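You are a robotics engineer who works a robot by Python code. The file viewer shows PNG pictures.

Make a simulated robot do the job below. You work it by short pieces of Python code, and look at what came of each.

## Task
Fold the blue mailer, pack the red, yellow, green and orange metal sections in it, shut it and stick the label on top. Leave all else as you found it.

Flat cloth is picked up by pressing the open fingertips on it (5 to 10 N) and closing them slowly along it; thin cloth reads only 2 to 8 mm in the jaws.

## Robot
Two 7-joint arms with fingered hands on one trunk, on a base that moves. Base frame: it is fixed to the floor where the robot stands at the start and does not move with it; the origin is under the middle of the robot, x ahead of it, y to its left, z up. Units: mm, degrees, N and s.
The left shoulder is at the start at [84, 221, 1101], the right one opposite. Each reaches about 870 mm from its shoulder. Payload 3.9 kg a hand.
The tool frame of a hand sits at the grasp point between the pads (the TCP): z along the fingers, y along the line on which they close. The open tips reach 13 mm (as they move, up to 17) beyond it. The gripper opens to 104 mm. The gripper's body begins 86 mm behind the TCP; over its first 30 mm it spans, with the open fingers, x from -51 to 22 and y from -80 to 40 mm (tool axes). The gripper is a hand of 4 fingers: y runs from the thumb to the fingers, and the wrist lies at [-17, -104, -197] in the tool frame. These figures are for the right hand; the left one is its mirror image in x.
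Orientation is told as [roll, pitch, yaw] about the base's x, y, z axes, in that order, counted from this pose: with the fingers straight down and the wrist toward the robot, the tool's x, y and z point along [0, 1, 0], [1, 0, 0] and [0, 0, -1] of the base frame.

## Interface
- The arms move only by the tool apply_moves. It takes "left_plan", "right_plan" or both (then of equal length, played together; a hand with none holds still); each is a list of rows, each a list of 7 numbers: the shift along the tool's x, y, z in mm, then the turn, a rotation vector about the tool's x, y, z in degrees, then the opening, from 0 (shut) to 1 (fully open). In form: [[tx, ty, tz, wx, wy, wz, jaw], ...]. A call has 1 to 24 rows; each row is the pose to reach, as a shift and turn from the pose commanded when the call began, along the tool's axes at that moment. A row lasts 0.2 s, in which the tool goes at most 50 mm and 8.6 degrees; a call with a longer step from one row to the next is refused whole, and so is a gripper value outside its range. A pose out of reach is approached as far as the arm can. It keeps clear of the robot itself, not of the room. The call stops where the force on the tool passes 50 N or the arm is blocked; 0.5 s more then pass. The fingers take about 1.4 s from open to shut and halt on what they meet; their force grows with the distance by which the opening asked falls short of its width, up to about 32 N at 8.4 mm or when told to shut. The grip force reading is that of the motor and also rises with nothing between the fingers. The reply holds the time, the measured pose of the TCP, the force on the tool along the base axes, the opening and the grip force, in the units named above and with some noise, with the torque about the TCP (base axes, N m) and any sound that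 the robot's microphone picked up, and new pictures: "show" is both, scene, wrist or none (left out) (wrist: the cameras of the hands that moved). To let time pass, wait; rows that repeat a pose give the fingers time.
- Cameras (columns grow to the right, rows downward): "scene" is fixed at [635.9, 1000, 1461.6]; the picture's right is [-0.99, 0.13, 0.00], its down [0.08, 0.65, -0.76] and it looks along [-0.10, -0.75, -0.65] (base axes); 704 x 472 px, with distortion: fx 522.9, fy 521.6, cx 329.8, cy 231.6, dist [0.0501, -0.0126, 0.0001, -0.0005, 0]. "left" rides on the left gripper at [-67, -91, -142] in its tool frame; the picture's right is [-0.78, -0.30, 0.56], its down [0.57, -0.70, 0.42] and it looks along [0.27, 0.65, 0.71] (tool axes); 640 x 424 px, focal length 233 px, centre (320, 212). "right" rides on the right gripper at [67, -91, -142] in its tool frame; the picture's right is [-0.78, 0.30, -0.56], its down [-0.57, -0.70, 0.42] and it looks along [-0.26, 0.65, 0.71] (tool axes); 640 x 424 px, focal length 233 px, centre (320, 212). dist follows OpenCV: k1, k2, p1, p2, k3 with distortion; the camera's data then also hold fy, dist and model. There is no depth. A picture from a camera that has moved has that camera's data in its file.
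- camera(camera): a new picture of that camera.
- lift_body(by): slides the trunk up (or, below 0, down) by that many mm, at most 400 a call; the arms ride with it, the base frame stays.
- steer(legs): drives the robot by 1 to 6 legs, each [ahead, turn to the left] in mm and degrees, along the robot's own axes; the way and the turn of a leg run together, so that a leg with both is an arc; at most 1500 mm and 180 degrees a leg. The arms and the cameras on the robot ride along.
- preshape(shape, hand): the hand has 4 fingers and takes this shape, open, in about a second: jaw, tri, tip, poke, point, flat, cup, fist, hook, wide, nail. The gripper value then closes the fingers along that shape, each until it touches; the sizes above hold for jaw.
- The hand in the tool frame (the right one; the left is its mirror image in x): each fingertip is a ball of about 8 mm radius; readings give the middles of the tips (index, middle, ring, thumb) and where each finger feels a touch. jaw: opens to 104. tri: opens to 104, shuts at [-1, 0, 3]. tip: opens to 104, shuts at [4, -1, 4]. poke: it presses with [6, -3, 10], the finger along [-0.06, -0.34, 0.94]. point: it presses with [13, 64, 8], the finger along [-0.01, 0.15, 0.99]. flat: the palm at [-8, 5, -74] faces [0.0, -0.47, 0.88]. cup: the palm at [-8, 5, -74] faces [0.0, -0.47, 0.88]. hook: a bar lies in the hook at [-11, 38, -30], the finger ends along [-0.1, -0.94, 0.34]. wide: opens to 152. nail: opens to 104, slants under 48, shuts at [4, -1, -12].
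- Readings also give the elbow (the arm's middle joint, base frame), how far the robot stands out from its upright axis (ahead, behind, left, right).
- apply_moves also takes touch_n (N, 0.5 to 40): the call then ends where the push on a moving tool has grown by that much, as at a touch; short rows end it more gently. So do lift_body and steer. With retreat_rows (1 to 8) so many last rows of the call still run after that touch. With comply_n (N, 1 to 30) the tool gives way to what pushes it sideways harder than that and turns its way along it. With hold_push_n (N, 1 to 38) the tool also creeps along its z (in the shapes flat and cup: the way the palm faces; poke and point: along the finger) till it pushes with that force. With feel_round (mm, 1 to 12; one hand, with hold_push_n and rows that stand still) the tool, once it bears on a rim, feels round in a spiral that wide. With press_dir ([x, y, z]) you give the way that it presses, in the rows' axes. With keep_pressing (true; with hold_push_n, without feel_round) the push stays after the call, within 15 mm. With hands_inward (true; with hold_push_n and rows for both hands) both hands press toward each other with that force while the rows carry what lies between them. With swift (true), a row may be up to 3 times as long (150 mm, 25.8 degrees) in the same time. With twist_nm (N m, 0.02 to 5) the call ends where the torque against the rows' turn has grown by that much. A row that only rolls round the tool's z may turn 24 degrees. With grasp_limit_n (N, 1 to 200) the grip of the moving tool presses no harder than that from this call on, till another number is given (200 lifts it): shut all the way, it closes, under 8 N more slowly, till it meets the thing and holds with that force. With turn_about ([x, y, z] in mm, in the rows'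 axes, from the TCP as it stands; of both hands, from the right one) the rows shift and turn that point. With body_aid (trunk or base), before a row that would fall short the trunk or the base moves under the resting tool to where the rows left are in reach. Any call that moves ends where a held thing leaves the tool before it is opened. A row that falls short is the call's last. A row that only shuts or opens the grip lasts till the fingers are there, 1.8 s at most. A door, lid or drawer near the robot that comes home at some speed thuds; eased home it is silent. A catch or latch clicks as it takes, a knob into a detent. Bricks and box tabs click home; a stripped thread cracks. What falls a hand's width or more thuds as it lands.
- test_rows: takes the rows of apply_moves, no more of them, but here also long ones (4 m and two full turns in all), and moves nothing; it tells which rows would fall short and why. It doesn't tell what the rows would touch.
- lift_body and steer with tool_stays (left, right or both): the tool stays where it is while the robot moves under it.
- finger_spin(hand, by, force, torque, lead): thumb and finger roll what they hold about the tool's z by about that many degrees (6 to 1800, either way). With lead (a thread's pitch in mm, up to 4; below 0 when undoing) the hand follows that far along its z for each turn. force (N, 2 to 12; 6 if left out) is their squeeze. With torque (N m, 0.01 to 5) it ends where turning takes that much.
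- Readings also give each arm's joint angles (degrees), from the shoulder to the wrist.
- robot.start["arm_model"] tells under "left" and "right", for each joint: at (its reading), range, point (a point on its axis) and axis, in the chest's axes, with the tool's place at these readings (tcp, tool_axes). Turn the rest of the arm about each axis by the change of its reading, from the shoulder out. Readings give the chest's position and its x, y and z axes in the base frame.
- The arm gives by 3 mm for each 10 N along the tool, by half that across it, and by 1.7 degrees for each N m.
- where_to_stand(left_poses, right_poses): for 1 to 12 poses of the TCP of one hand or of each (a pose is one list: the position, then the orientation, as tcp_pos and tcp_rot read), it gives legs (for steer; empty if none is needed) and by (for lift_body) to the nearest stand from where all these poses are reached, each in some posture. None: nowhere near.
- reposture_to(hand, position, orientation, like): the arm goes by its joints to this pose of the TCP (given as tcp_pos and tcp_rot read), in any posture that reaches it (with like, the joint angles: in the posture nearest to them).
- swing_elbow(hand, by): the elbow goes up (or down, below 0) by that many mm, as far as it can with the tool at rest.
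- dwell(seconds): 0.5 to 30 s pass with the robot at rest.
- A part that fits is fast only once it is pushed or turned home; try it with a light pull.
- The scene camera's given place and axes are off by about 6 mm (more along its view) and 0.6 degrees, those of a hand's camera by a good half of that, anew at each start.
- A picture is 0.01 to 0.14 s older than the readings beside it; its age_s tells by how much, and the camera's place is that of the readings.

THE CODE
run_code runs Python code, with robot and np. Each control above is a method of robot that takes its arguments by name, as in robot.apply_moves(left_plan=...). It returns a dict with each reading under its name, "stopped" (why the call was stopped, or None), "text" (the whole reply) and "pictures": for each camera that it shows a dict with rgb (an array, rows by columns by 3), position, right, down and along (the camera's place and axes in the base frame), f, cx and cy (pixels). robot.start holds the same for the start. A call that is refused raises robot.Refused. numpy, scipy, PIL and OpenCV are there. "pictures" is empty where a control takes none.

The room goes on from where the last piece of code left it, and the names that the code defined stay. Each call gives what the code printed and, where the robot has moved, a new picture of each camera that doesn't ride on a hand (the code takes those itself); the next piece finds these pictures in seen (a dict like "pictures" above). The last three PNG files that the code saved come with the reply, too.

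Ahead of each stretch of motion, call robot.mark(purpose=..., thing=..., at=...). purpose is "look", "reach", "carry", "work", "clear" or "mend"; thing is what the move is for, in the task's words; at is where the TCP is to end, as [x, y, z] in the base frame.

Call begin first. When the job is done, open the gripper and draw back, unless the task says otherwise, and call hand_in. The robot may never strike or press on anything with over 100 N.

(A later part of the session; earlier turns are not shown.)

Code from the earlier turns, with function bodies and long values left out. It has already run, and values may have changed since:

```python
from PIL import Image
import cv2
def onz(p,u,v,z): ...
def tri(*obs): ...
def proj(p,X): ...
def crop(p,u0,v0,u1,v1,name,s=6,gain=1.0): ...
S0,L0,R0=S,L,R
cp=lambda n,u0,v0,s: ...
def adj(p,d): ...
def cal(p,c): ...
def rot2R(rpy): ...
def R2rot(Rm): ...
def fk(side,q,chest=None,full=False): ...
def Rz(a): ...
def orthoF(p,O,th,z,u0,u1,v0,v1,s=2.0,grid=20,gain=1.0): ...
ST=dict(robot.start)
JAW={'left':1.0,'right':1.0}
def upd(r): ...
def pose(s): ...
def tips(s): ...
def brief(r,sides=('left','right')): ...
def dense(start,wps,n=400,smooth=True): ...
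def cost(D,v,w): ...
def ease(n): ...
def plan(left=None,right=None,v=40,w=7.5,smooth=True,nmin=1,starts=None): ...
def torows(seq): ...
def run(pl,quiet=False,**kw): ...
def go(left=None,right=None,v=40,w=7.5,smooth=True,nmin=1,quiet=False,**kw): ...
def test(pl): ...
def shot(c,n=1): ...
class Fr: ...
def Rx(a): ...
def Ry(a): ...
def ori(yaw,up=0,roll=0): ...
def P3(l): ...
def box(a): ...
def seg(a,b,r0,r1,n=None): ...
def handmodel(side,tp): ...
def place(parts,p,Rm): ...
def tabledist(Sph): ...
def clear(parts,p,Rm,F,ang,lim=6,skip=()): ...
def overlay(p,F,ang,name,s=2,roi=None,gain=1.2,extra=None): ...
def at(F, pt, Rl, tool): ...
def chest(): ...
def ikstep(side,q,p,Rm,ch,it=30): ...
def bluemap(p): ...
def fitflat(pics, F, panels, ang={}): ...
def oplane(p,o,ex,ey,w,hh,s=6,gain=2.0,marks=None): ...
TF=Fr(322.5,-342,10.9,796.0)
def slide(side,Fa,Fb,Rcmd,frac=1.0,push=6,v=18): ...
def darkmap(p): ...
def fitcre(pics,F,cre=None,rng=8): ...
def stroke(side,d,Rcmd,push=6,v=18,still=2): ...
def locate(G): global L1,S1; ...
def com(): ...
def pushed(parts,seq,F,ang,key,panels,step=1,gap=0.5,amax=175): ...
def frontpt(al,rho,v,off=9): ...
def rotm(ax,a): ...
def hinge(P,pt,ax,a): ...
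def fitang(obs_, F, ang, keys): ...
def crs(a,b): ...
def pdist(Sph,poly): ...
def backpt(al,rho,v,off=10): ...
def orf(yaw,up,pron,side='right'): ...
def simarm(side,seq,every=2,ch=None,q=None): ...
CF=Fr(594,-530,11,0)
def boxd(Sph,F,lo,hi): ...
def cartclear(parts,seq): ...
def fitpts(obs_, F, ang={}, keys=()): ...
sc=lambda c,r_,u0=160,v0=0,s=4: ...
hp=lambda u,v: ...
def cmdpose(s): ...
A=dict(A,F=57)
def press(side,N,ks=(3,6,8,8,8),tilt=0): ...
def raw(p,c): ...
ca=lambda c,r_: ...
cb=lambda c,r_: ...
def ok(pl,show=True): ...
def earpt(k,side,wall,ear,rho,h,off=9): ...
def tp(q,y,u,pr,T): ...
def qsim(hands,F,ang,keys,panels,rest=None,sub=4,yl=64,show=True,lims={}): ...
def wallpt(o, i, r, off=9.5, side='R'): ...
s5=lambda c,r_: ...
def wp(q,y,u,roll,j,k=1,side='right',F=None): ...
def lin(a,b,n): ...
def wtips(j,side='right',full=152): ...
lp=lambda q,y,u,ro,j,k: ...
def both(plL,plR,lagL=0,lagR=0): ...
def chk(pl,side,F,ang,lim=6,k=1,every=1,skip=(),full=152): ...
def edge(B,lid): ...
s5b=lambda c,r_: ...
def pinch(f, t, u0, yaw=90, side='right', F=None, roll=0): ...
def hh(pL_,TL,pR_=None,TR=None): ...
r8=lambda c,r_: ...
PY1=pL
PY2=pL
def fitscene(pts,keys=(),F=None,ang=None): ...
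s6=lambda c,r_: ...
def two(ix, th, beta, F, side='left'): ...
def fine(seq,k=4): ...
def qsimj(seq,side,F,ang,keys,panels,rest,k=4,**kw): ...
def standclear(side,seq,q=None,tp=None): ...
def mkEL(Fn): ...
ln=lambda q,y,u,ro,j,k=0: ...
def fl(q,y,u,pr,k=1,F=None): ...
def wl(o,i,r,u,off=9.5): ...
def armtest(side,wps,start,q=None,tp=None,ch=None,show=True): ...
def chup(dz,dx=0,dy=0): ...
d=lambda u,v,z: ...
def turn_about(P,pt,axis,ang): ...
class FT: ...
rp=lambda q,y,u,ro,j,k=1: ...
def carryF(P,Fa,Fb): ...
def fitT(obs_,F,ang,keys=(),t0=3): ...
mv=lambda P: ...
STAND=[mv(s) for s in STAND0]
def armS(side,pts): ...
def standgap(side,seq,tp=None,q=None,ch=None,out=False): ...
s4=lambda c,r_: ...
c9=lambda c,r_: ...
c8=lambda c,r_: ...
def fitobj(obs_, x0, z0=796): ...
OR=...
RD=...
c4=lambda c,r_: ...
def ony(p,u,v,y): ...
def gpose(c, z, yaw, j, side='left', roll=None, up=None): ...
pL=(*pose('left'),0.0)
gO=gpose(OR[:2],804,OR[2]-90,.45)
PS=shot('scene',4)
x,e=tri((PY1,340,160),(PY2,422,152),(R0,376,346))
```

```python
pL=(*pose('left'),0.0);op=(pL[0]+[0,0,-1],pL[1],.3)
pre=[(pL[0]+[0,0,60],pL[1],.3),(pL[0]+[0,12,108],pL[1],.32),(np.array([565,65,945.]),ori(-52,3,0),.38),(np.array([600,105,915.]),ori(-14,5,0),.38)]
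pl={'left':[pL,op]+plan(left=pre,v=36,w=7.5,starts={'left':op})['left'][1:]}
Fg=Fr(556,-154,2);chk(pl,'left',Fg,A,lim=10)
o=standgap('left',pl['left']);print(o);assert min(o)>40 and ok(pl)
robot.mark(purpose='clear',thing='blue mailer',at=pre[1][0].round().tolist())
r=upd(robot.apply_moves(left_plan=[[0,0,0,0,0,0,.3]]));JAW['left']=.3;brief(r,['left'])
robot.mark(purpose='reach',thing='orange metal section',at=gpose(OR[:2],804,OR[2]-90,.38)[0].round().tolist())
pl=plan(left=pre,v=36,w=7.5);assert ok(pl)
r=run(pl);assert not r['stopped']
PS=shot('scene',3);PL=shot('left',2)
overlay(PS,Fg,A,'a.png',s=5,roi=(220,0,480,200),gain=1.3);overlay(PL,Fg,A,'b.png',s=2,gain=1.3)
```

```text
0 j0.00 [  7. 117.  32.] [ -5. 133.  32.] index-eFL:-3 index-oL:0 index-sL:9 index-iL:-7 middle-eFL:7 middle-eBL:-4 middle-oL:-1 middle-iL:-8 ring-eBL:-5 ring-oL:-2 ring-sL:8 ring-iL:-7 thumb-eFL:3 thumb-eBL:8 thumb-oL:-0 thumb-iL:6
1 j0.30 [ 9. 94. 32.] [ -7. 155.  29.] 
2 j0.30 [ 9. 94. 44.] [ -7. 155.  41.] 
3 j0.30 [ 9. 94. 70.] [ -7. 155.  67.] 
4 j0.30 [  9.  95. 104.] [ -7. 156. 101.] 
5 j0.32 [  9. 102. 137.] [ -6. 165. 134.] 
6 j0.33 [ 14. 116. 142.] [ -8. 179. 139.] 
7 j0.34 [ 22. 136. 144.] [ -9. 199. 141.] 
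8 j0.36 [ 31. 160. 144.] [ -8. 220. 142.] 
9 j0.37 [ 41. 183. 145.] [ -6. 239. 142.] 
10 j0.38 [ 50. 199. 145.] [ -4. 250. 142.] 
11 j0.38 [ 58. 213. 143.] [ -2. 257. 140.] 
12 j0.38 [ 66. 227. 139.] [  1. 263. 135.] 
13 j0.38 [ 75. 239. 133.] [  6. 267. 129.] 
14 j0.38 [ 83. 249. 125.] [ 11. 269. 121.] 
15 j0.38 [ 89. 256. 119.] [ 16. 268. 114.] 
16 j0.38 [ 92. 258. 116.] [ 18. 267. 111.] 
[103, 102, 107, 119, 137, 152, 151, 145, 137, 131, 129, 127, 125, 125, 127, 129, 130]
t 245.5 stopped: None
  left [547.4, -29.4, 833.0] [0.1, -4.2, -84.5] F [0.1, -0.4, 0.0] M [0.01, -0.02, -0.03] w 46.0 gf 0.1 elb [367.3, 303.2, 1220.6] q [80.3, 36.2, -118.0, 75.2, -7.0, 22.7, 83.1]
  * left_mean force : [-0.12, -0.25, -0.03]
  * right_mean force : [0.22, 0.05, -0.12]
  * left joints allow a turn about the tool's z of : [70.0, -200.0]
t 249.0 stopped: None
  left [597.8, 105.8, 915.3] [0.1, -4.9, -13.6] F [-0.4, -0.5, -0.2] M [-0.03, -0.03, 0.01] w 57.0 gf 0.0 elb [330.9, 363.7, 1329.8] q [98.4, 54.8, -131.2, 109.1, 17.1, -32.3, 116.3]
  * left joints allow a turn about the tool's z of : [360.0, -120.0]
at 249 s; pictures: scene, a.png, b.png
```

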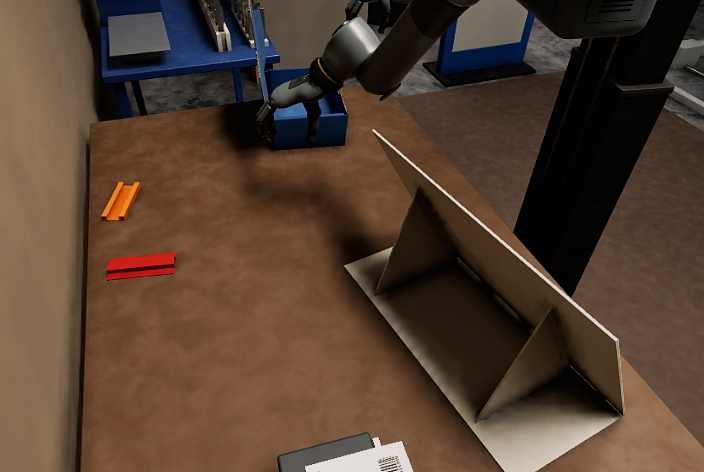

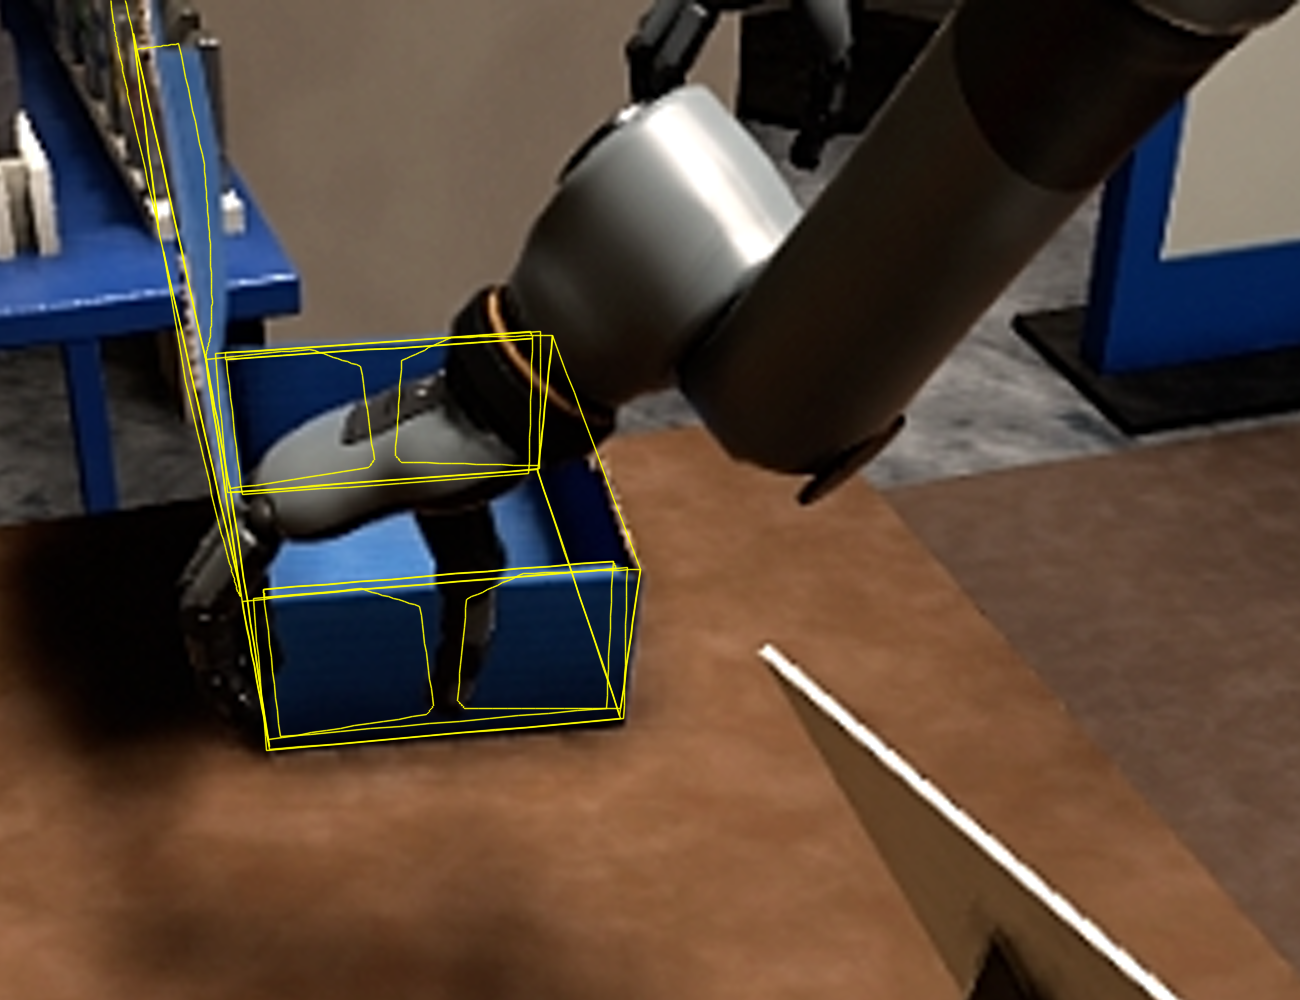

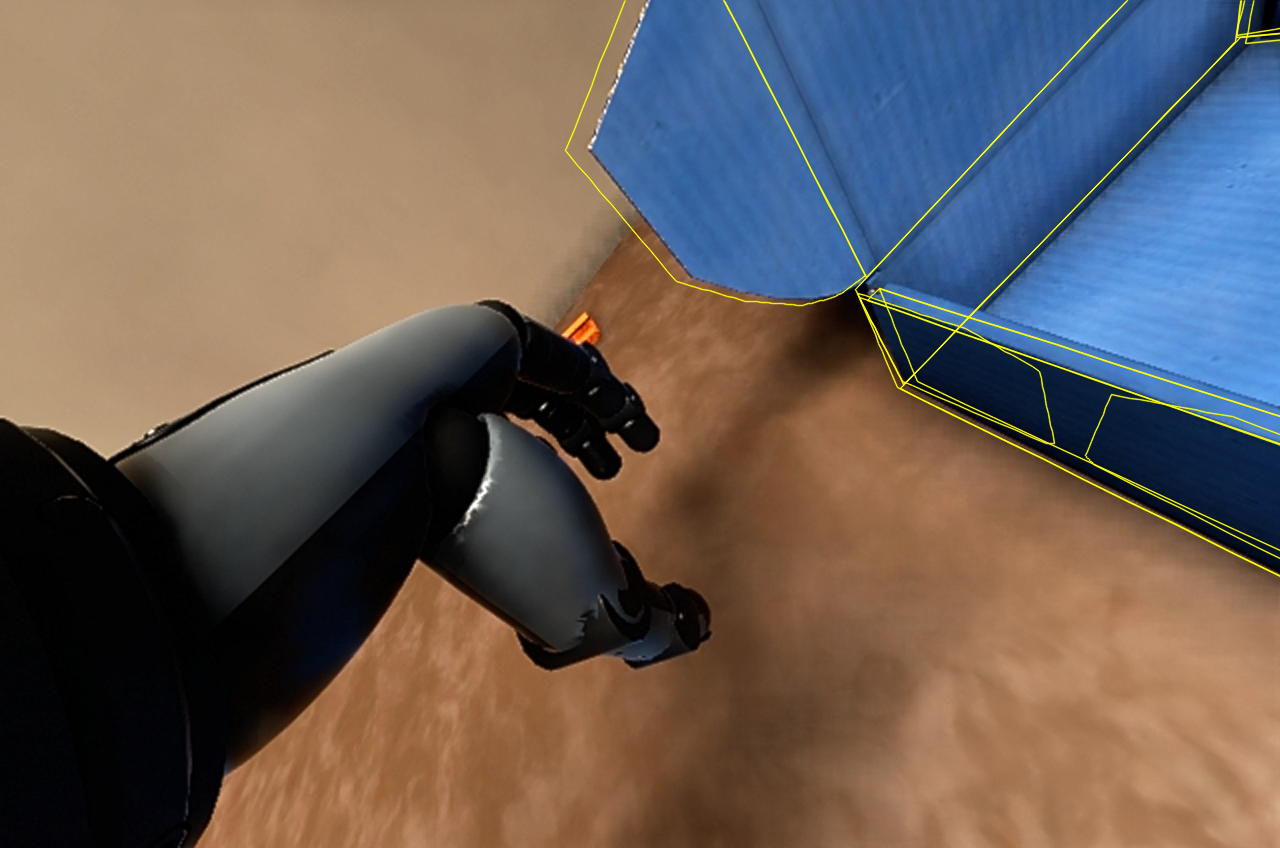

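```python
Fc=Fr(555,-152,2);A.update(F=87,B=86,lid=0)
def basepose(): return np.array(ST['robot x, y, heading'],float)
def legpath(legs,b=None,n=12):
    b=basepose().copy() if b is None else np.array(b,float);out=[b.copy()]
    for a_,t_ in legs:
        for _ in range(n):
            h=np.radians(b[2]+t_/n/2);b=b+[a_/n*np.cos(h),a_/n*np.sin(h),t_/n];out.append(b.copy())
    return np.array(out)
def robotS(side,tp=None):
    t,Rt,pts,axs=fk(side,ST[side+'_joint angles'],chest(),True)
    return np.r_[np.concatenate(list(place(handmodel(side,ST[side+'_fingertips'] if tp is None else tp),*pose(side)).values())),armS(side,pts)]
def ride(S_,b0,b1,dz=0):
    Q=Rz(b1[2]-b0[2]);return np.c_[(S_[:,:3]-[b0[0],b0[1],0])@Q.T+[b1[0],b1[1],dz],S_[:,3]]
def roomgap(S_,ang=None):
    B=box(ang or A)
    return dict(stand=min(pdist(S_,P_).min() for P_ in STAND),box=min(pdist(S_,Fc.w(v)).min() for v in B.values()),cart=min(boxd(S_,CF,[0,-750,770],[500,0,808]),boxd(S_,CF,[12,-750,800],[220,-60,950])),table=boxd(S_,TF,[0,0,-40],[760,1600,0]),wall=(770-TF.l(S_[:,:3])[:,0]-S_[:,3]).min())
def drivegap(legs,dz=0,S_=None):
    P_=legpath(legs);S_=np.r_[robotS('left'),robotS('right')] if S_ is None else S_;G_=[roomgap(ride(S_,P_[0],b,dz)) for b in P_]
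    return {k:int(min(g[k] for g in G_)) for k in G_[0]},P_[-1].round(1)
g,b=drivegap([[230,4]]);print(g,b);assert min(g.values())>20
robot.mark(purpose='reach',thing='orange metal section',at=gpose(OR[:2],804,OR[2]-90,.38)[0].round().tolist())
r=upd(robot.steer(legs=[[230,4]]));brief(r);print(r['robot x, y, heading'],r['chest position'])
PL=shot('left',3)
def objpoly(x,z0=796): return [np.array([x[0],x[1],z0])+np.array([[a*x[3]/2,b*x[4]/2,h] for a,b in((1,1),(1,-1),(-1,-1),(-1,1))])@Rz(x[2]).T for h in(0,x[5])]
overlay(PL,Fc,A,'b.png',s=2,gain=1.3,extra=objpoly(OR)+objpoly(RD))
```

```text
{'stand': 107, 'box': 41, 'cart': 94, 'table': 104, 'wall': 122} [230.4  10.5   4.1]
t 251.1 stopped: None
  left [821.5, 154.8, 913.7] [0.1, -4.8, -9.7] F [-0.7, -0.1, -1.4] M [-0.01, 0.01, 0.0] w 57.0 gf 0.0 elb [536.1, 393.1, 1329.8] q [98.4, 54.9, -131.2, 109.0, 16.9, -32.2, 116.3]
  right [605.9, -436.7, 892.2] [-0.8, -6.9, -1.5] F [-0.4, 0.2, -0.5] M [0.0, 0.01, 0.01] w 63.6 gf 0.1 elb [264.8, -477.9, 1334.5] q [78.9, 129.2, -135.9, 116.5, -83.5, -6.4, 172.0]
[233.3, 9.6, 3.8] [233.1, 8.8, 1247.3]
at 251 s; pictures: scene, b.png
```

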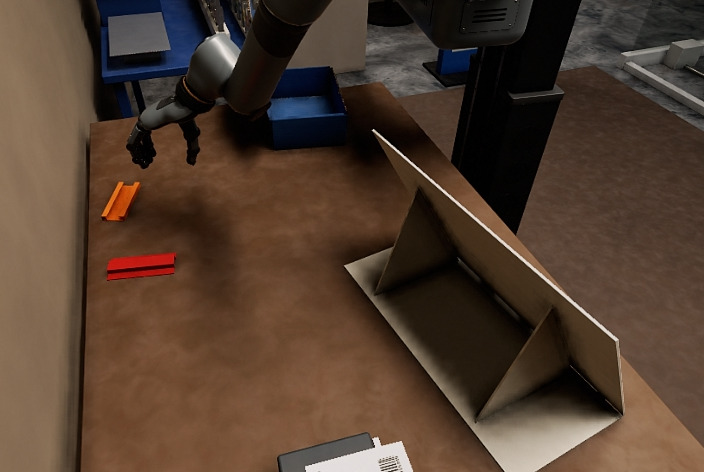

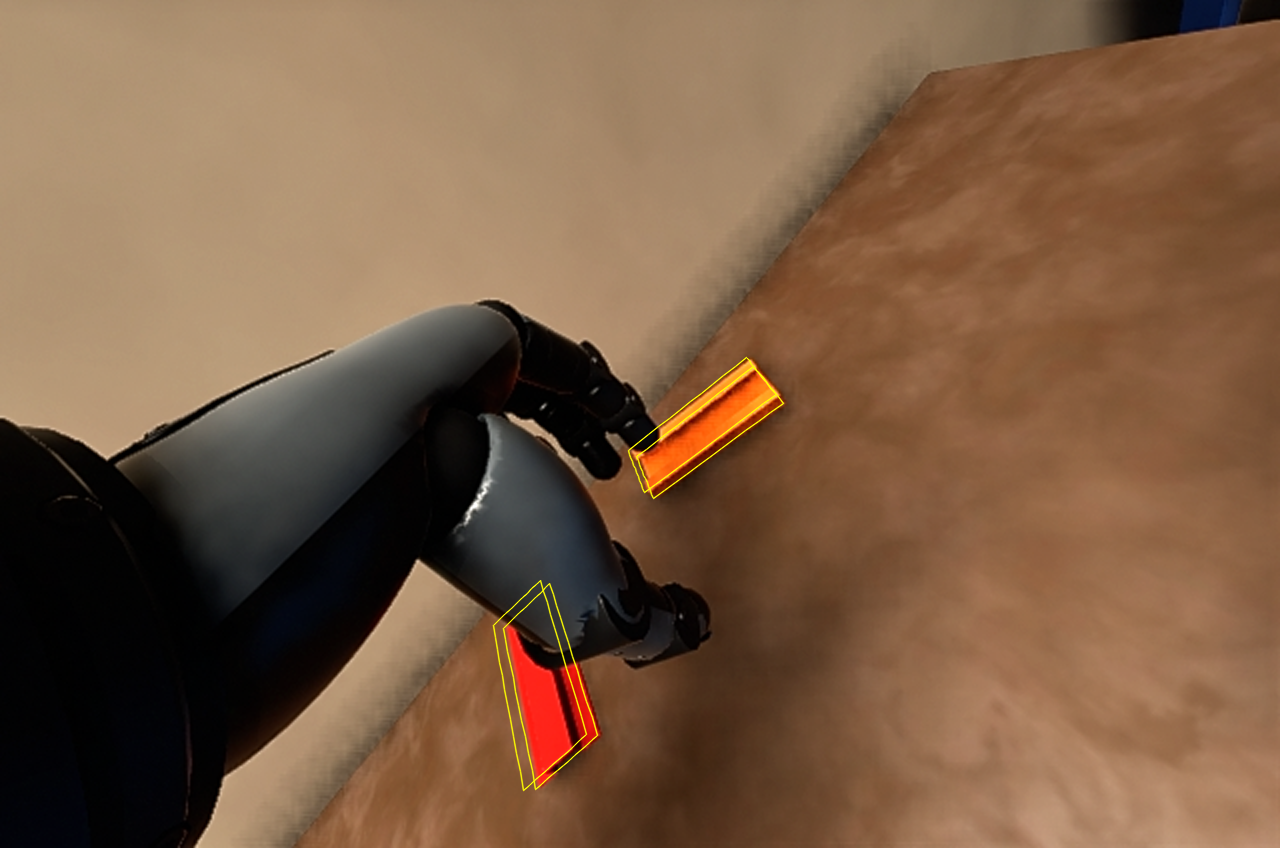

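```python
gO=gpose(OR[:2]+[-1.5,-1.5],804.5,OR[2]-90,.39,up=0.5)
pl=plan(left=[(gO[0]+[-45,8,75],gO[1],.39),(gO[0]+[-3,0,32],gO[1],.39),(gO[0]+[0,0,14],gO[1],.39)],v=28,w=6)
o=standgap('left',pl['left']);print(o);assert min(o)>40 and ok(pl)
r=run(pl);assert not r['stopped'];print(tips('left').round(1))
PL=shot('left',3);overlay(PL,Fc,None,'b.png',s=3,roi=(200,120,480,380),gain=1.3,extra=objpoly(OR))
PS=shot('scene',3);overlay(PS,Fc,None,'a.png',s=8,roi=(70,130,210,240),gain=1.5,extra=objpoly(OR))
```

```text
[156, 163, 175, 179, 173, 164, 151, 142]
t 253.0 stopped: None
  left [937.6, 117.3, 826.3] [-4.0, -0.5, -7.4] F [0.4, 0.0, -0.1] M [0.0, 0.02, -0.02] w 59.1 gf 0.0 elb [586.9, 293.3, 1228.8] q [85.1, 28.1, -127.3, 66.1, 48.6, -16.0, 96.0]
  * left joints allow a turn about the tool's z of : [50.0, -70.0]
[[973.2 102.4 823. ]
 [975.2 123.3 822.1]
 [978.8 145.1 824.4]
 [900.1 121.9 823.5]]
at 253 s; pictures: scene, b.png, a.png
```

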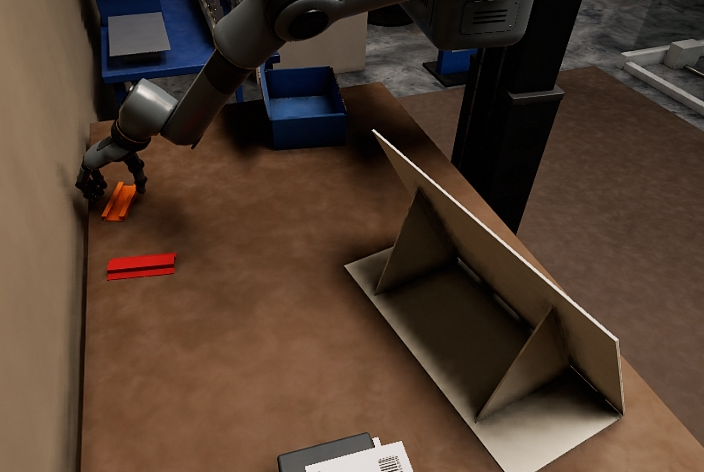

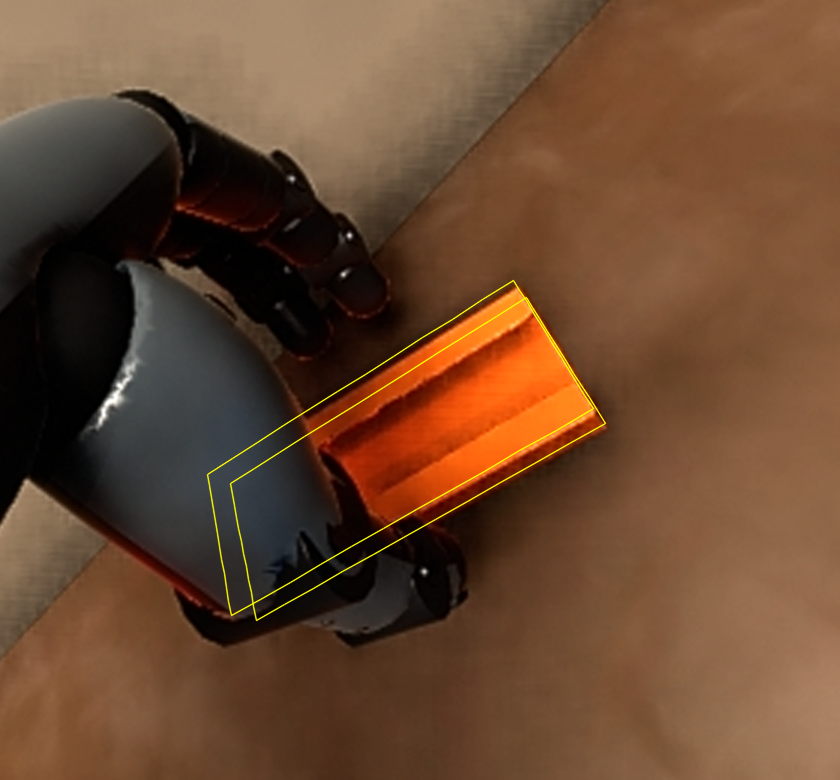

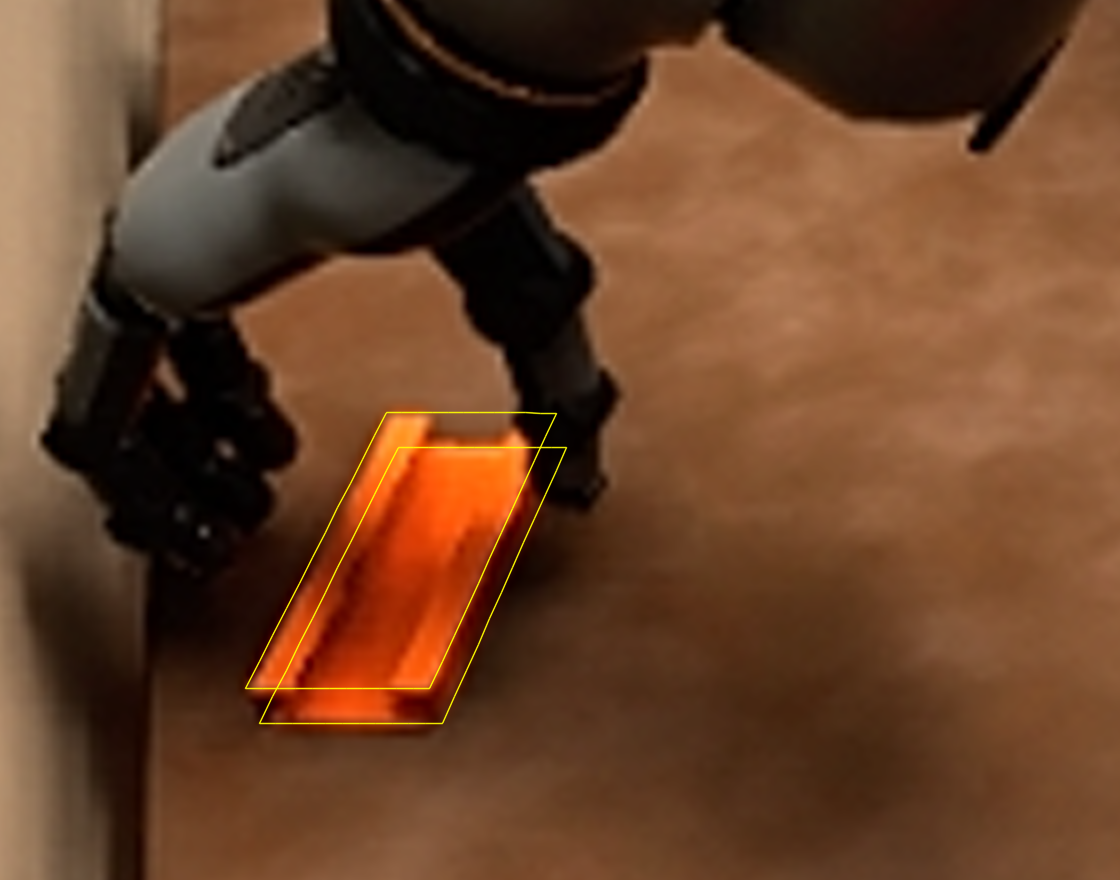

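```python
p,Rm=pose('left');g=(p+[3,2,-19.5],Rm,.39)
pl=plan(left=[g],v=6,nmin=4);r=run(pl,touch_n=4);print(tips('left').round(1))
r=upd(robot.apply_moves(left_plan=[[0,0,0,0,0,0,0.]],grasp_limit_n=20));JAW['left']=0.;brief(r,['left']);print(tips('left').round(1))
PL=shot('left',3);overlay(PL,Fc,None,'b.png',s=3,roi=(200,120,480,380),gain=1.3,extra=objpoly(OR))
```

```text
t 254.3 stopped: None
  left [942.2, 119.6, 808.2] [-3.9, -0.5, -7.4] F [-0.6, 0.2, 0.5] M [0.06, -0.05, 0.03] w 59.1 gf 0.1 elb [584.5, 288.7, 1205.9] q [81.0, 26.0, -124.9, 60.9, 50.3, -15.7, 91.6]
  * left_touch : [None, [15.9, 35.9, 13.6], None, None]
  * left joints allow a turn about the tool's z of : [40.0, -60.0]
[[977.8 104.7 804.9]
 [979.8 125.6 804. ]
 [983.4 147.4 806.4]
 [904.7 124.2 805.4]]
t 256.0 stopped: None
  left [942.2, 119.8, 808.1] [-3.9, -0.5, -7.2] F [0.0, 0.5, 0.4] M [0.0, -0.01, 0.0] w 34.8 gf 20.3 elb [584.5, 288.7, 1205.9] q [81.0, 26.0, -124.9, 60.9, 50.1, -15.7, 91.7]
  * left_mean force : [0.13, 0.05, 0.58]
  * left_touch : [[-9.5, 20.3, 3.9], [11.0, 20.6, 3.8], [32.3, 19.3, -0.2], [-0.2, -21.4, 3.5]]
  * right_mean force : [-0.03, -0.09, 0.09]
  * left joints allow a turn about the tool's z of : [40.0, -60.0]
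[[965.9 107.8 805.6]
 [968.8 127.3 803.5]
 [971.8 148.3 806.3]
 [916.  123.5 805. ]]
at 256 s; pictures: scene, b.png
```

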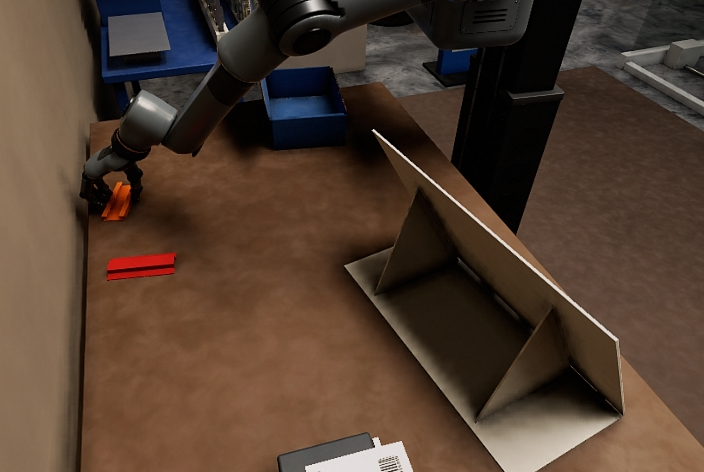

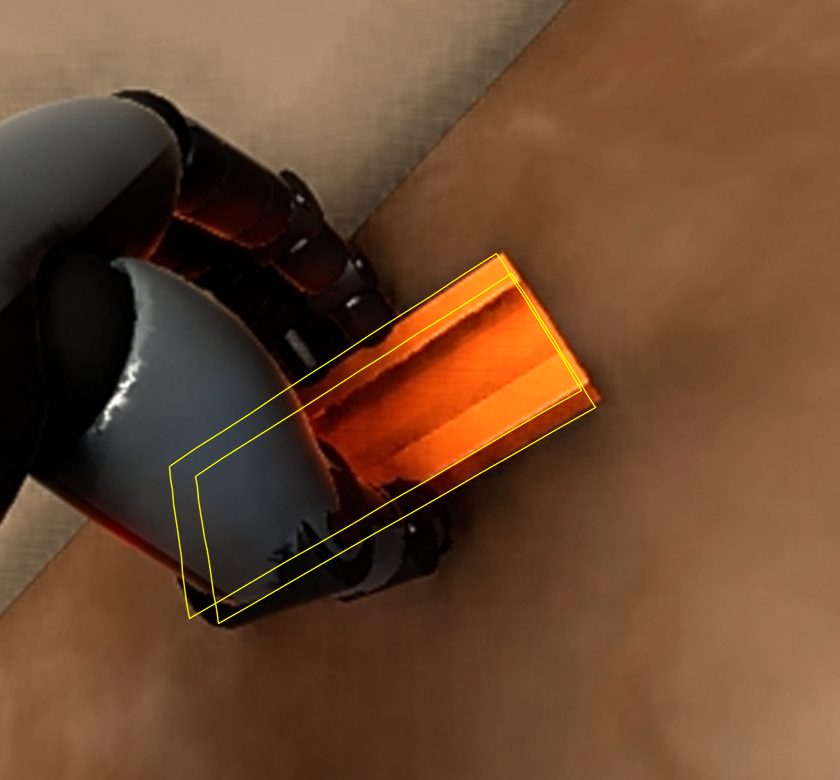

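```python
PS=shot('scene',3)
t,Rt,pts,axs=fk('left',ST['left_joint angles'],chest(),True);print(axs.round(2),pts.round())
def drawS(p,S_,name,s=4,roi=(60,0,400,240),gain=1.6):
    im=cv2.resize(np.clip(p['rgb']*float(gain),0,255).astype(np.uint8),None,fx=s,fy=s,interpolation=cv2.INTER_CUBIC)
    for c in S_:
        uv=(proj(p,c[:3])[0]+.5)*s;dd=(c[:3]-np.array(p['position']))@np.array(p['along'])
        if dd>30: cv2.circle(im,tuple(uv.astype(int)),int(c[3]*p['f']/dd*s),(255,255,0),1,cv2.LINE_AA)
    Image.fromarray(im[roi[1]*s:roi[3]*s,roi[0]*s:roi[2]*s]).save(name)
S_=np.array([[*(pts[5]+axs[5]*k),r_] for k,r_ in((0,3),(40,6),(80,9),(-40,2),(-80,2))]+[[*pts[6],4],[*pts[4],4],[*pts[3],4],[*pts[5],50]])
drawS(PS,S_,'a.png')
```

```text
[[ 0.1 -0.9 -0.3]
 [ 0.2 -0.3  0.9]
 [-1.  -0.3  0.1]
 [-0.3  0.8 -0.6]
 [-0.5  0.4  0.8]
 [-0.8  0.1 -0.6]
 [-0.6  0.1  0.8]] [[ 289.  167. 1243.]
 [ 305.  233. 1259.]
 [ 389.  255. 1250.]
 [ 585.  290. 1206.]
 [ 667.  262. 1133.]
 [ 840.  165.  998.]
 [ 872.  158.  954.]]
at 256 s; pictures: a.png
```

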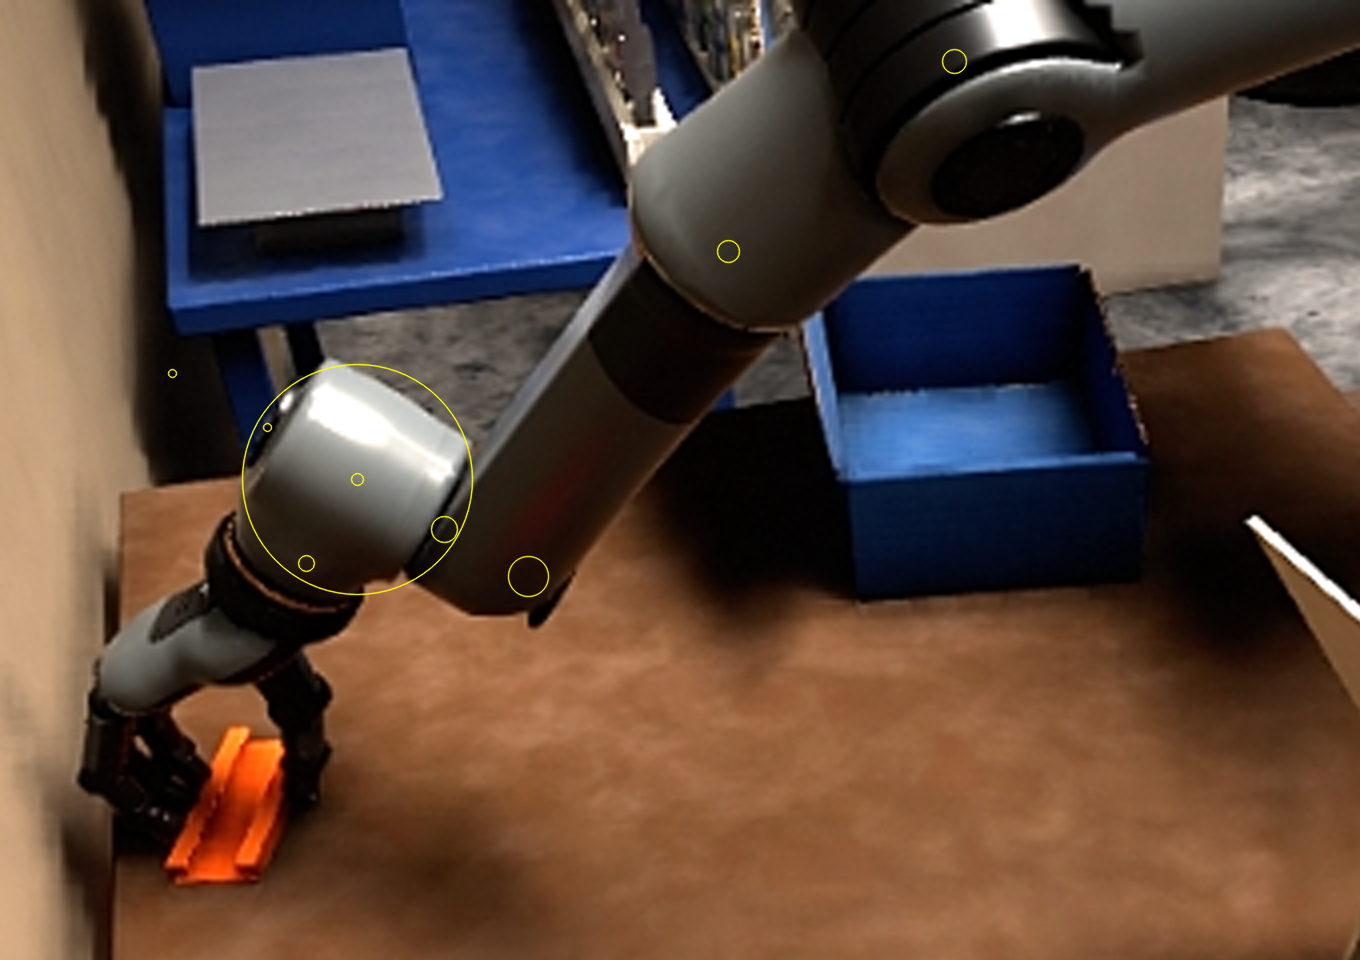

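```python
SG={'left':1,'right':1}
def armS2(side,q,ch=None):
    t,Rt,pts,axs=fk(side,q,ch or chest(),True);a=axs[5]*SG[side]
    return {'upper':seg(pts[2],pts[3],55,64),'elbow':seg(pts[3],pts[4],64,48),'fore':seg(pts[4]+8*a,pts[5]+66*a,46,42),'wr':np.r_[seg(pts[5]-14*a,pts[5]+14*a,50,50),seg(pts[5],pts[6],48,45)]}
def objS(L,W,H,n=6): return np.array([[a,b,c,3.] for a in np.linspace(-L/2+3,L/2-3,n) for b in(-W/2+3,W/2-3) for c in(3,H-3)])
def inhand(x,side='left',z0=796):
    p,Rm=pose(side);S_=objS(*x[3:6]);Wd=S_[:,:3]@Rz(x[2]).T+[x[0],x[1],z0]
    return dict(S=np.c_[(Wd-p)@Rm,S_[:,3]],c=Rm.T@(np.array([x[0],x[1],z0])-p),R=Rm.T@Rz(x[2]))
def objpose(h,c,yaw,j=0.):
    Rm=Rz(yaw)@h['R'].T;return (np.array(c,float)-Rm@h['c'],Rm,j)
def audit(side,seq,held=None,tp=None,q=None,ch=None,lim=12,F=None,ang=None,show=True,extra=None,skip=()):
    q=ST[side+'_joint angles'] if q is None else q;B={k:(F or Fc).w(v) for k,v in box(ang or A).items() if k in('base','F','B','lid','T','dL','dR','oL','oR','iL','iR') and k not in skip};best={};emax=0
    for i,(p,Rm,j) in enumerate(seq):
        q,e,pts=ikstep(side,q,p,Rm,ch or chest());emax=max(emax,e)
        H=place(handmodel(side,wtips(j,side) if tp is None else tp),p,Rm);H.update(armS2(side,q,ch))
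        if held: H['obj']=np.c_[held['S'][:,:3]@Rm.T+p,held['S'][:,3]]
        for hk,S_ in H.items():
            D={k:pdist(S_,v).min() for k,v in B.items()}
            D['stand']=min(pdist(S_,P_).min() for P_ in STAND)-10;D['wall']=(772-TF.l(S_[:,:3])[:,0]-S_[:,3]).min();D['table']=boxd(S_,TF,[0,0,-40],[760,1600,0])
            D['cart']=min(boxd(S_,CF,[0,-750,770],[500,0,808]),boxd(S_,CF,[12,-750,800],[220,-60,950]))
            for k,f in (extra or {}).items(): D[k]=f(S_)
            for k,v in D.items():
                if v<best.get(k,(1e9,))[0]: best[k]=(round(float(v)),hk,i)
    if show: print({k:v for k,v in best.items() if v[0]<lim or k=='stand'},'e',round(emax),'q',q.round(),'elb',pts[3].round())
    return best,q
hO=inhand([942.5,125,82.8,111,43,11]);tpO=np.array(ST['left_fingertips'])
p0=(*pose('left'),0.)
for u_ in(5,-3):
  for yw in(2,8):
    end=objpose(hO,Fc.w([u_,-52,4]),yw)
    WP=[(p0[0]+[-12,0,40],p0[1],0.),objpose(hO,[760,150,885],60),objpose(hO,[590,125,915],30),objpose(hO,Fc.w([-22,130,118]),yw+10),objpose(hO,Fc.w([u_-8,-20,105]),yw+2),objpose(hO,Fc.w([u_,-52,55]),yw),end]
    pl=plan(left=WP,v=40,w=7);print(u_,yw,len(pl['left']));audit('left',pl['left'],hO,tpO,lim=20)
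```

```text
5 2 24
{'base': (3, 'middle', 23), 'lid': (12, 'wr', 23), 'T': (14, 'wr', 22), 'oR': (12, 'middle', 22), 'iR': (5, 'middle', 22), 'stand': (30, 'fore', 11), 'wall': (13, 'ring', 0), 'table': (-1, 'middle', 0)} e 0 q [  92.    5. -122.   93.   25.   -8.   74.] elb [ 588.  172. 1231.]
5 8 24
{'base': (3, 'middle', 23), 'oR': (13, 'middle', 22), 'iR': (6, 'middle', 22), 'stand': (30, 'fore', 11), 'wall': (13, 'ring', 0), 'table': (-1, 'middle', 0)} e 0 q [  89.    7. -120.   95.   24.  -15.   76.] elb [ 589.  183. 1219.]
-3 2 24
{'base': (3, 'middle', 23), 'oR': (12, 'middle', 22), 'iR': (5, 'middle', 22), 'stand': (30, 'fore', 11), 'wall': (13, 'ring', 0), 'table': (-1, 'middle', 0)} e 0 q [  91.    5. -121.   94.   24.   -9.   74.] elb [ 588.  173. 1229.]
-3 8 24
{'base': (3, 'middle', 23), 'oR': (13, 'middle', 22), 'iR': (6, 'middle', 22), 'stand': (30, 'fore', 11), 'wall': (13, 'ring', 0), 'table': (-1, 'middle', 0)} e 0 q [  88.    7. -119.   96.   23.  -16.   77.] elb [ 589.  183. 1217.]
at 256 s; pictures: none, as the robot has not moved
```

```python
end=objpose(hO,Fc.w([0,-48,9]),2)
WP=[(p0[0]+[-12,0,40],p0[1],0.),objpose(hO,[760,140,885],58),objpose(hO,[595,108,915],28),objpose(hO,Fc.w([-18,125,118]),11),objpose(hO,Fc.w([-6,-15,105]),4),objpose(hO,Fc.w([0,-47,55]),2),end]
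pl=plan(left=WP,v=40,w=7);best,q=audit('left',pl['left'],hO,tpO,lim=25)
assert best['stand'][0]>25 and min(best[k][0] for k in('lid','T','dL','F','B','oL','iR'))>6 and ok(pl)
robot.mark(purpose='carry',thing='orange metal section',at=end[0].round().tolist())
r=run(pl);print(Fc.l(tips('left')).round(1))
PL=shot('left',2);overlay(PL,Fc,A,'b.png',s=2,gain=1.6)
```

```text
{'base': (8, 'middle', 23), 'lid': (18, 'wr', 23), 'T': (19, 'wr', 22), 'oR': (16, 'middle', 22), 'iR': (9, 'middle', 22), 'stand': (41, 'fore', 11), 'wall': (13, 'ring', 0), 'table': (-1, 'middle', 0)} e 0 q [  92.    6. -121.   95.   24.   -9.   75.] elb [ 590.  177. 1235.]
t 261.1 stopped: None
  left [551.1, -199.9, 819.7] [-3.8, -0.7, -88.0] F [0.6, 0.2, 0.2] M [0.02, 0.01, 0.02] w 34.5 gf 20.2 elb [589.9, 182.0, 1226.0] q [90.2, 6.8, -121.0, 94.9, 24.3, -9.9, 72.5]
  * left_touch : [[-9.3, 20.5, 3.2], [11.3, 20.5, 4.4], [31.6, 20.0, 1.6], [0.7, -21.4, 3.2]]
  * left joints allow a turn about the tool's z of : [40.0, -110.0]
[[-14.5 -72.8  19.5]
 [  5.2 -73.2  17.4]
 [ 26.4 -73.6  20.3]
 [ -4.2 -19.1  18.6]]
at 261 s; pictures: scene, b.png
```

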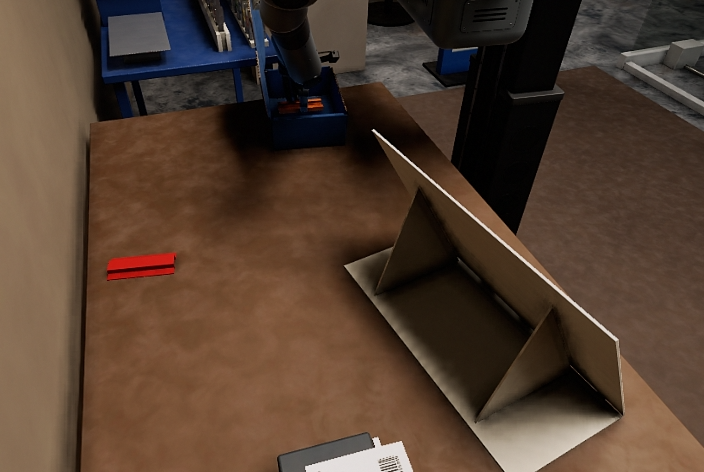

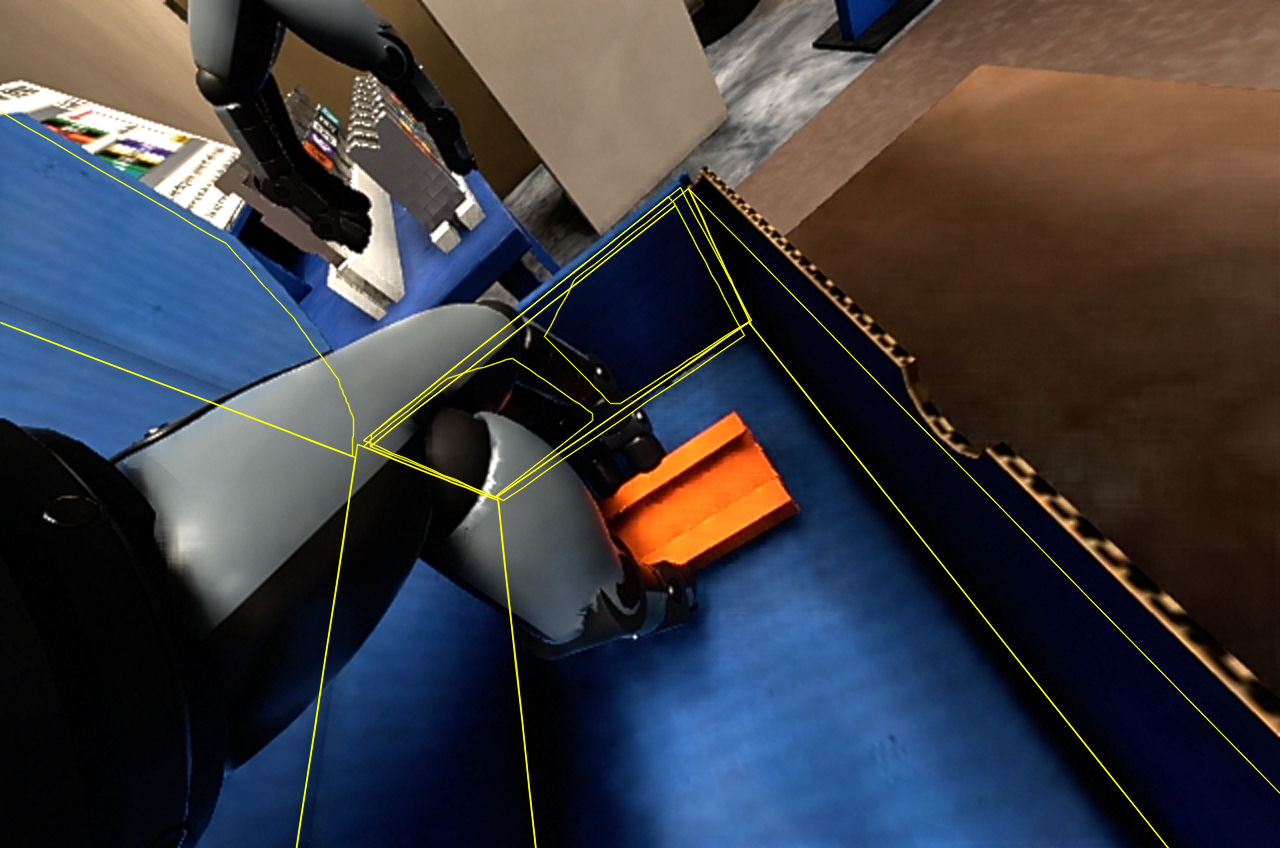

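```python
p,Rm=pose('left');g=(p+d(3,0,-11.5),Rm,0.)
r=run(plan(left=[g],v=5,nmin=3),touch_n=2.5);print(Fc.l(tips('left')).round(1))
robot.mark(purpose='clear',thing='orange metal section',at=(pose('left')[0]+[0,0,100]).round().tolist())
r=upd(robot.apply_moves(left_plan=[[0,0,0,0,0,0,.33]]));JAW['left']=.33;brief(r,['left'])
p,Rm=pose('left')
def hp_(x,y,z,yaw,j,ro=-2): return (np.array([x,y,z],float),ori(yaw,0,ro),j)
gR=gpose(RD[:2],805,91.5,.27)
WR_=[(p+[0,0,50],Rm,.33),(p+d(-5,22,108),Rm,.33),hp_(548,-30,935,-66,.3),hp_(590,110,925,-25,.28),hp_(720,215,905,25,.27),hp_(850,295,870,72,.27),(gR[0]+[-2,-1,32],gR[1],.27),(gR[0]+[0,0,16],gR[1],.27)]
pl=plan(left=WR_,v=42,w=8);print(len(pl['left']));best,q=audit('left',pl['left'],lim=25);print(ok(pl))
hR=dict(S=None);g0=gR;Rm=gR[1];S_=objS(111,53,10);hR=dict(S=np.c_[(S_[:,:3]@Rz(1.5).T+[*RD[:2],796]-gR[0])@Rm,S_[:,3]],c=Rm.T@(np.array([*RD[:2],796])-gR[0]),R=Rm.T@Rz(1.5))
W2=[(gR[0]+[-10,-5,45],gR[1],0.),objpose(hR,[740,215,890],-10),objpose(hR,[590,110,915],-15),objpose(hR,Fc.w([-15,110,118]),-5),objpose(hR,Fc.w([0,10,100]),0),objpose(hR,Fc.w([3,5,9]),2)]
pl2=plan(left=W2,v=42,w=8,starts={'left':gR});audit('left',pl2['left'],hR,wtips(.15,'left'),q=q,lim=25)
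print(ok({'left':pl['left']+pl2['left']}))
```

```text
t 262.3 stopped: stopped in row 3 (left hand): the force on the tool changed by as much as was asked; the commanded pose now lies on the row's line, as far along as the tool got
  left [553.6, -199.9, 813.1] [-3.7, -0.7, -88.0] F [-0.8, 0.2, -0.3] M [0.0, 0.0, -0.01] w 35.0 gf 19.9 elb [588.2, 178.9, 1225.3] q [89.3, 6.4, -121.3, 93.6, 24.4, -9.5, 71.9]
  * left_touch : [[-9.1, 19.6, 3.4], [10.7, 20.2, 3.7], [31.8, 18.4, 0.3], [1.3, -22.1, 2.8]]
  * left joints allow a turn about the tool's z of : [40.0, -110.0]
  * stopped in row 3 (left hand) : the force on the tool changed by as much as was asked; the commanded pose now lies on the row's line, as far along as the tool got
[[-12.  -72.9  12.9]
 [  7.7 -73.3  10.8]
 [ 28.9 -73.6  13.7]
 [ -1.7 -19.2  12.1]]
t 263.8 stopped: None
  left [552.3, -200.5, 813.4] [-3.7, -0.7, -88.0] F [0.8, 0.4, -0.6] M [0.0, -0.01, -0.04] w 49.6 gf 0.1 elb [588.2, 178.9, 1225.3] q [89.2, 6.4, -121.2, 93.7, 24.3, -9.7, 71.9]
  * left_mean force : [0.2, -0.09, -0.22]
  * right_mean force : [0.1, -0.12, 0.04]
  * left joints allow a turn about the tool's z of : [40.0, -110.0]
30
{'base': (3, 'middle', 0), 'lid': (17, 'wr', 0), 'T': (19, 'wr', 1), 'dL': (14, 'ring', 10), 'oR': (11, 'middle', 1), 'iR': (4, 'middle', 1), 'stand': (43, 'fore', 14), 'table': (5, 'middle', 0)} e 25 q [  78.   32. -112.   62.   75.  -75.  145.] elb [ 578.  317. 1208.]
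left hand would fall short: row 11 (row 11: joint 3, 4 at its end (1 is at the shoulder); short by 12.0 mm and 4.0 degrees; another posture of the arm reaches the last pose; with body_aid the robot looks for a place from which the rows are in reach)
False
{'base': (9, 'middle', 21), 'B': (24, 'obj', 21), 'lid': (2, 'cam', 21), 'T': (13, 'cam', 18), 'dR': (15, 'cam', 21), 'stand': (46, 'upper', 12), 'table': (0, 'obj', 0)} e 131 q [  36.  -23.  -77.   60.   21. -115.  172.] elb [ 431.   92. 1034.]
left hand would fall short: row 6, 20, 21, 22, 23, 24 (row 6: joint 3, 4 at its end (1 is at the shoulder); short by 9.0 mm and 3.0 degrees; the last pose is in reach with the trunk moved by -100.0 mm; with body_aid the robot looks for a place from which the rows are in reach)
False
at 264 s; pictures: scene
```

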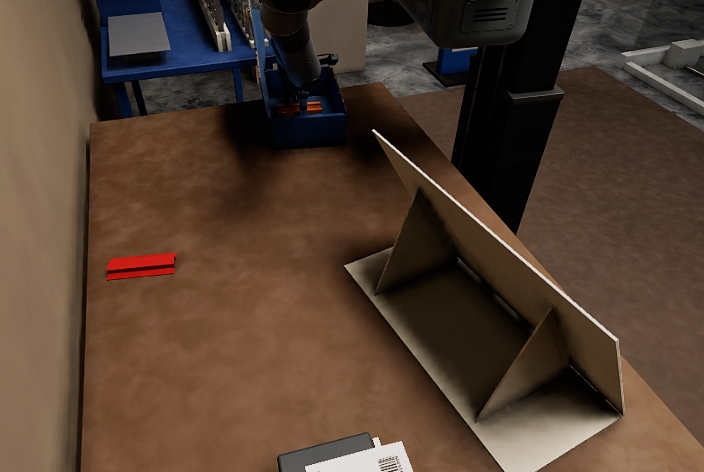

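```python
p,Rm=pose('left')
WR_=[(p+[0,0,50],Rm,.33),(p+d(-5,22,108),Rm,.33),hp_(550,-30,930,-78,.3),hp_(600,112,885,-50,.28),hp_(720,205,865,0,.27),hp_(840,285,858,62,.27),(gR[0]+[-2,-1,32],gR[1],.27),(gR[0]+[0,0,16],gR[1],.27)]
pl=plan(left=WR_,v=42,w=8);print(len(pl['left']));best,q=audit('left',pl['left'],lim=25);print(ok(pl))
W2=[(gR[0]+[-10,-5,40],gR[1],0.),objpose(hR,[760,210,850],-55),objpose(hR,[630,125,875],-100),objpose(hR,Fc.w([12,175,102]),-105),objpose(hR,Fc.w([20,55,96]),-92),objpose(hR,Fc.w([22,40,50]),-88),objpose(hR,Fc.w([22,40,9]),-88)]
pl2=plan(left=W2,v=42,w=8,starts={'left':gR});audit('left',pl2['left'],hR,wtips(.15,'left'),q=q,lim=25)
print(ok({'left':pl['left']+pl2['left']}))
```

```text
31
{'base': (3, 'middle', 0), 'lid': (17, 'wr', 0), 'T': (19, 'wr', 1), 'dL': (14, 'ring', 9), 'oR': (11, 'middle', 1), 'iR': (4, 'middle', 1), 'stand': (-9, 'fore', 14), 'table': (5, 'middle', 0)} e 0 q [ 71.  33. -98.  61.  63. -81. 142.] elb [ 566.  331. 1178.]
True
{'base': (9, 'middle', 25), 'B': (9, 'middle', 25), 'lid': (12, 'middle', 23), 'dL': (21, 'ring', 21), 'oL': (22, 'obj', 21), 'iL': (19, 'obj', 22), 'stand': (19, 'fore', 15), 'table': (0, 'obj', 0)} e 10 q [  69.   10. -110.  109.   23.  -86.  131.] elb [ 567.  224. 1135.]
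True
at 264 s; pictures: scene
```

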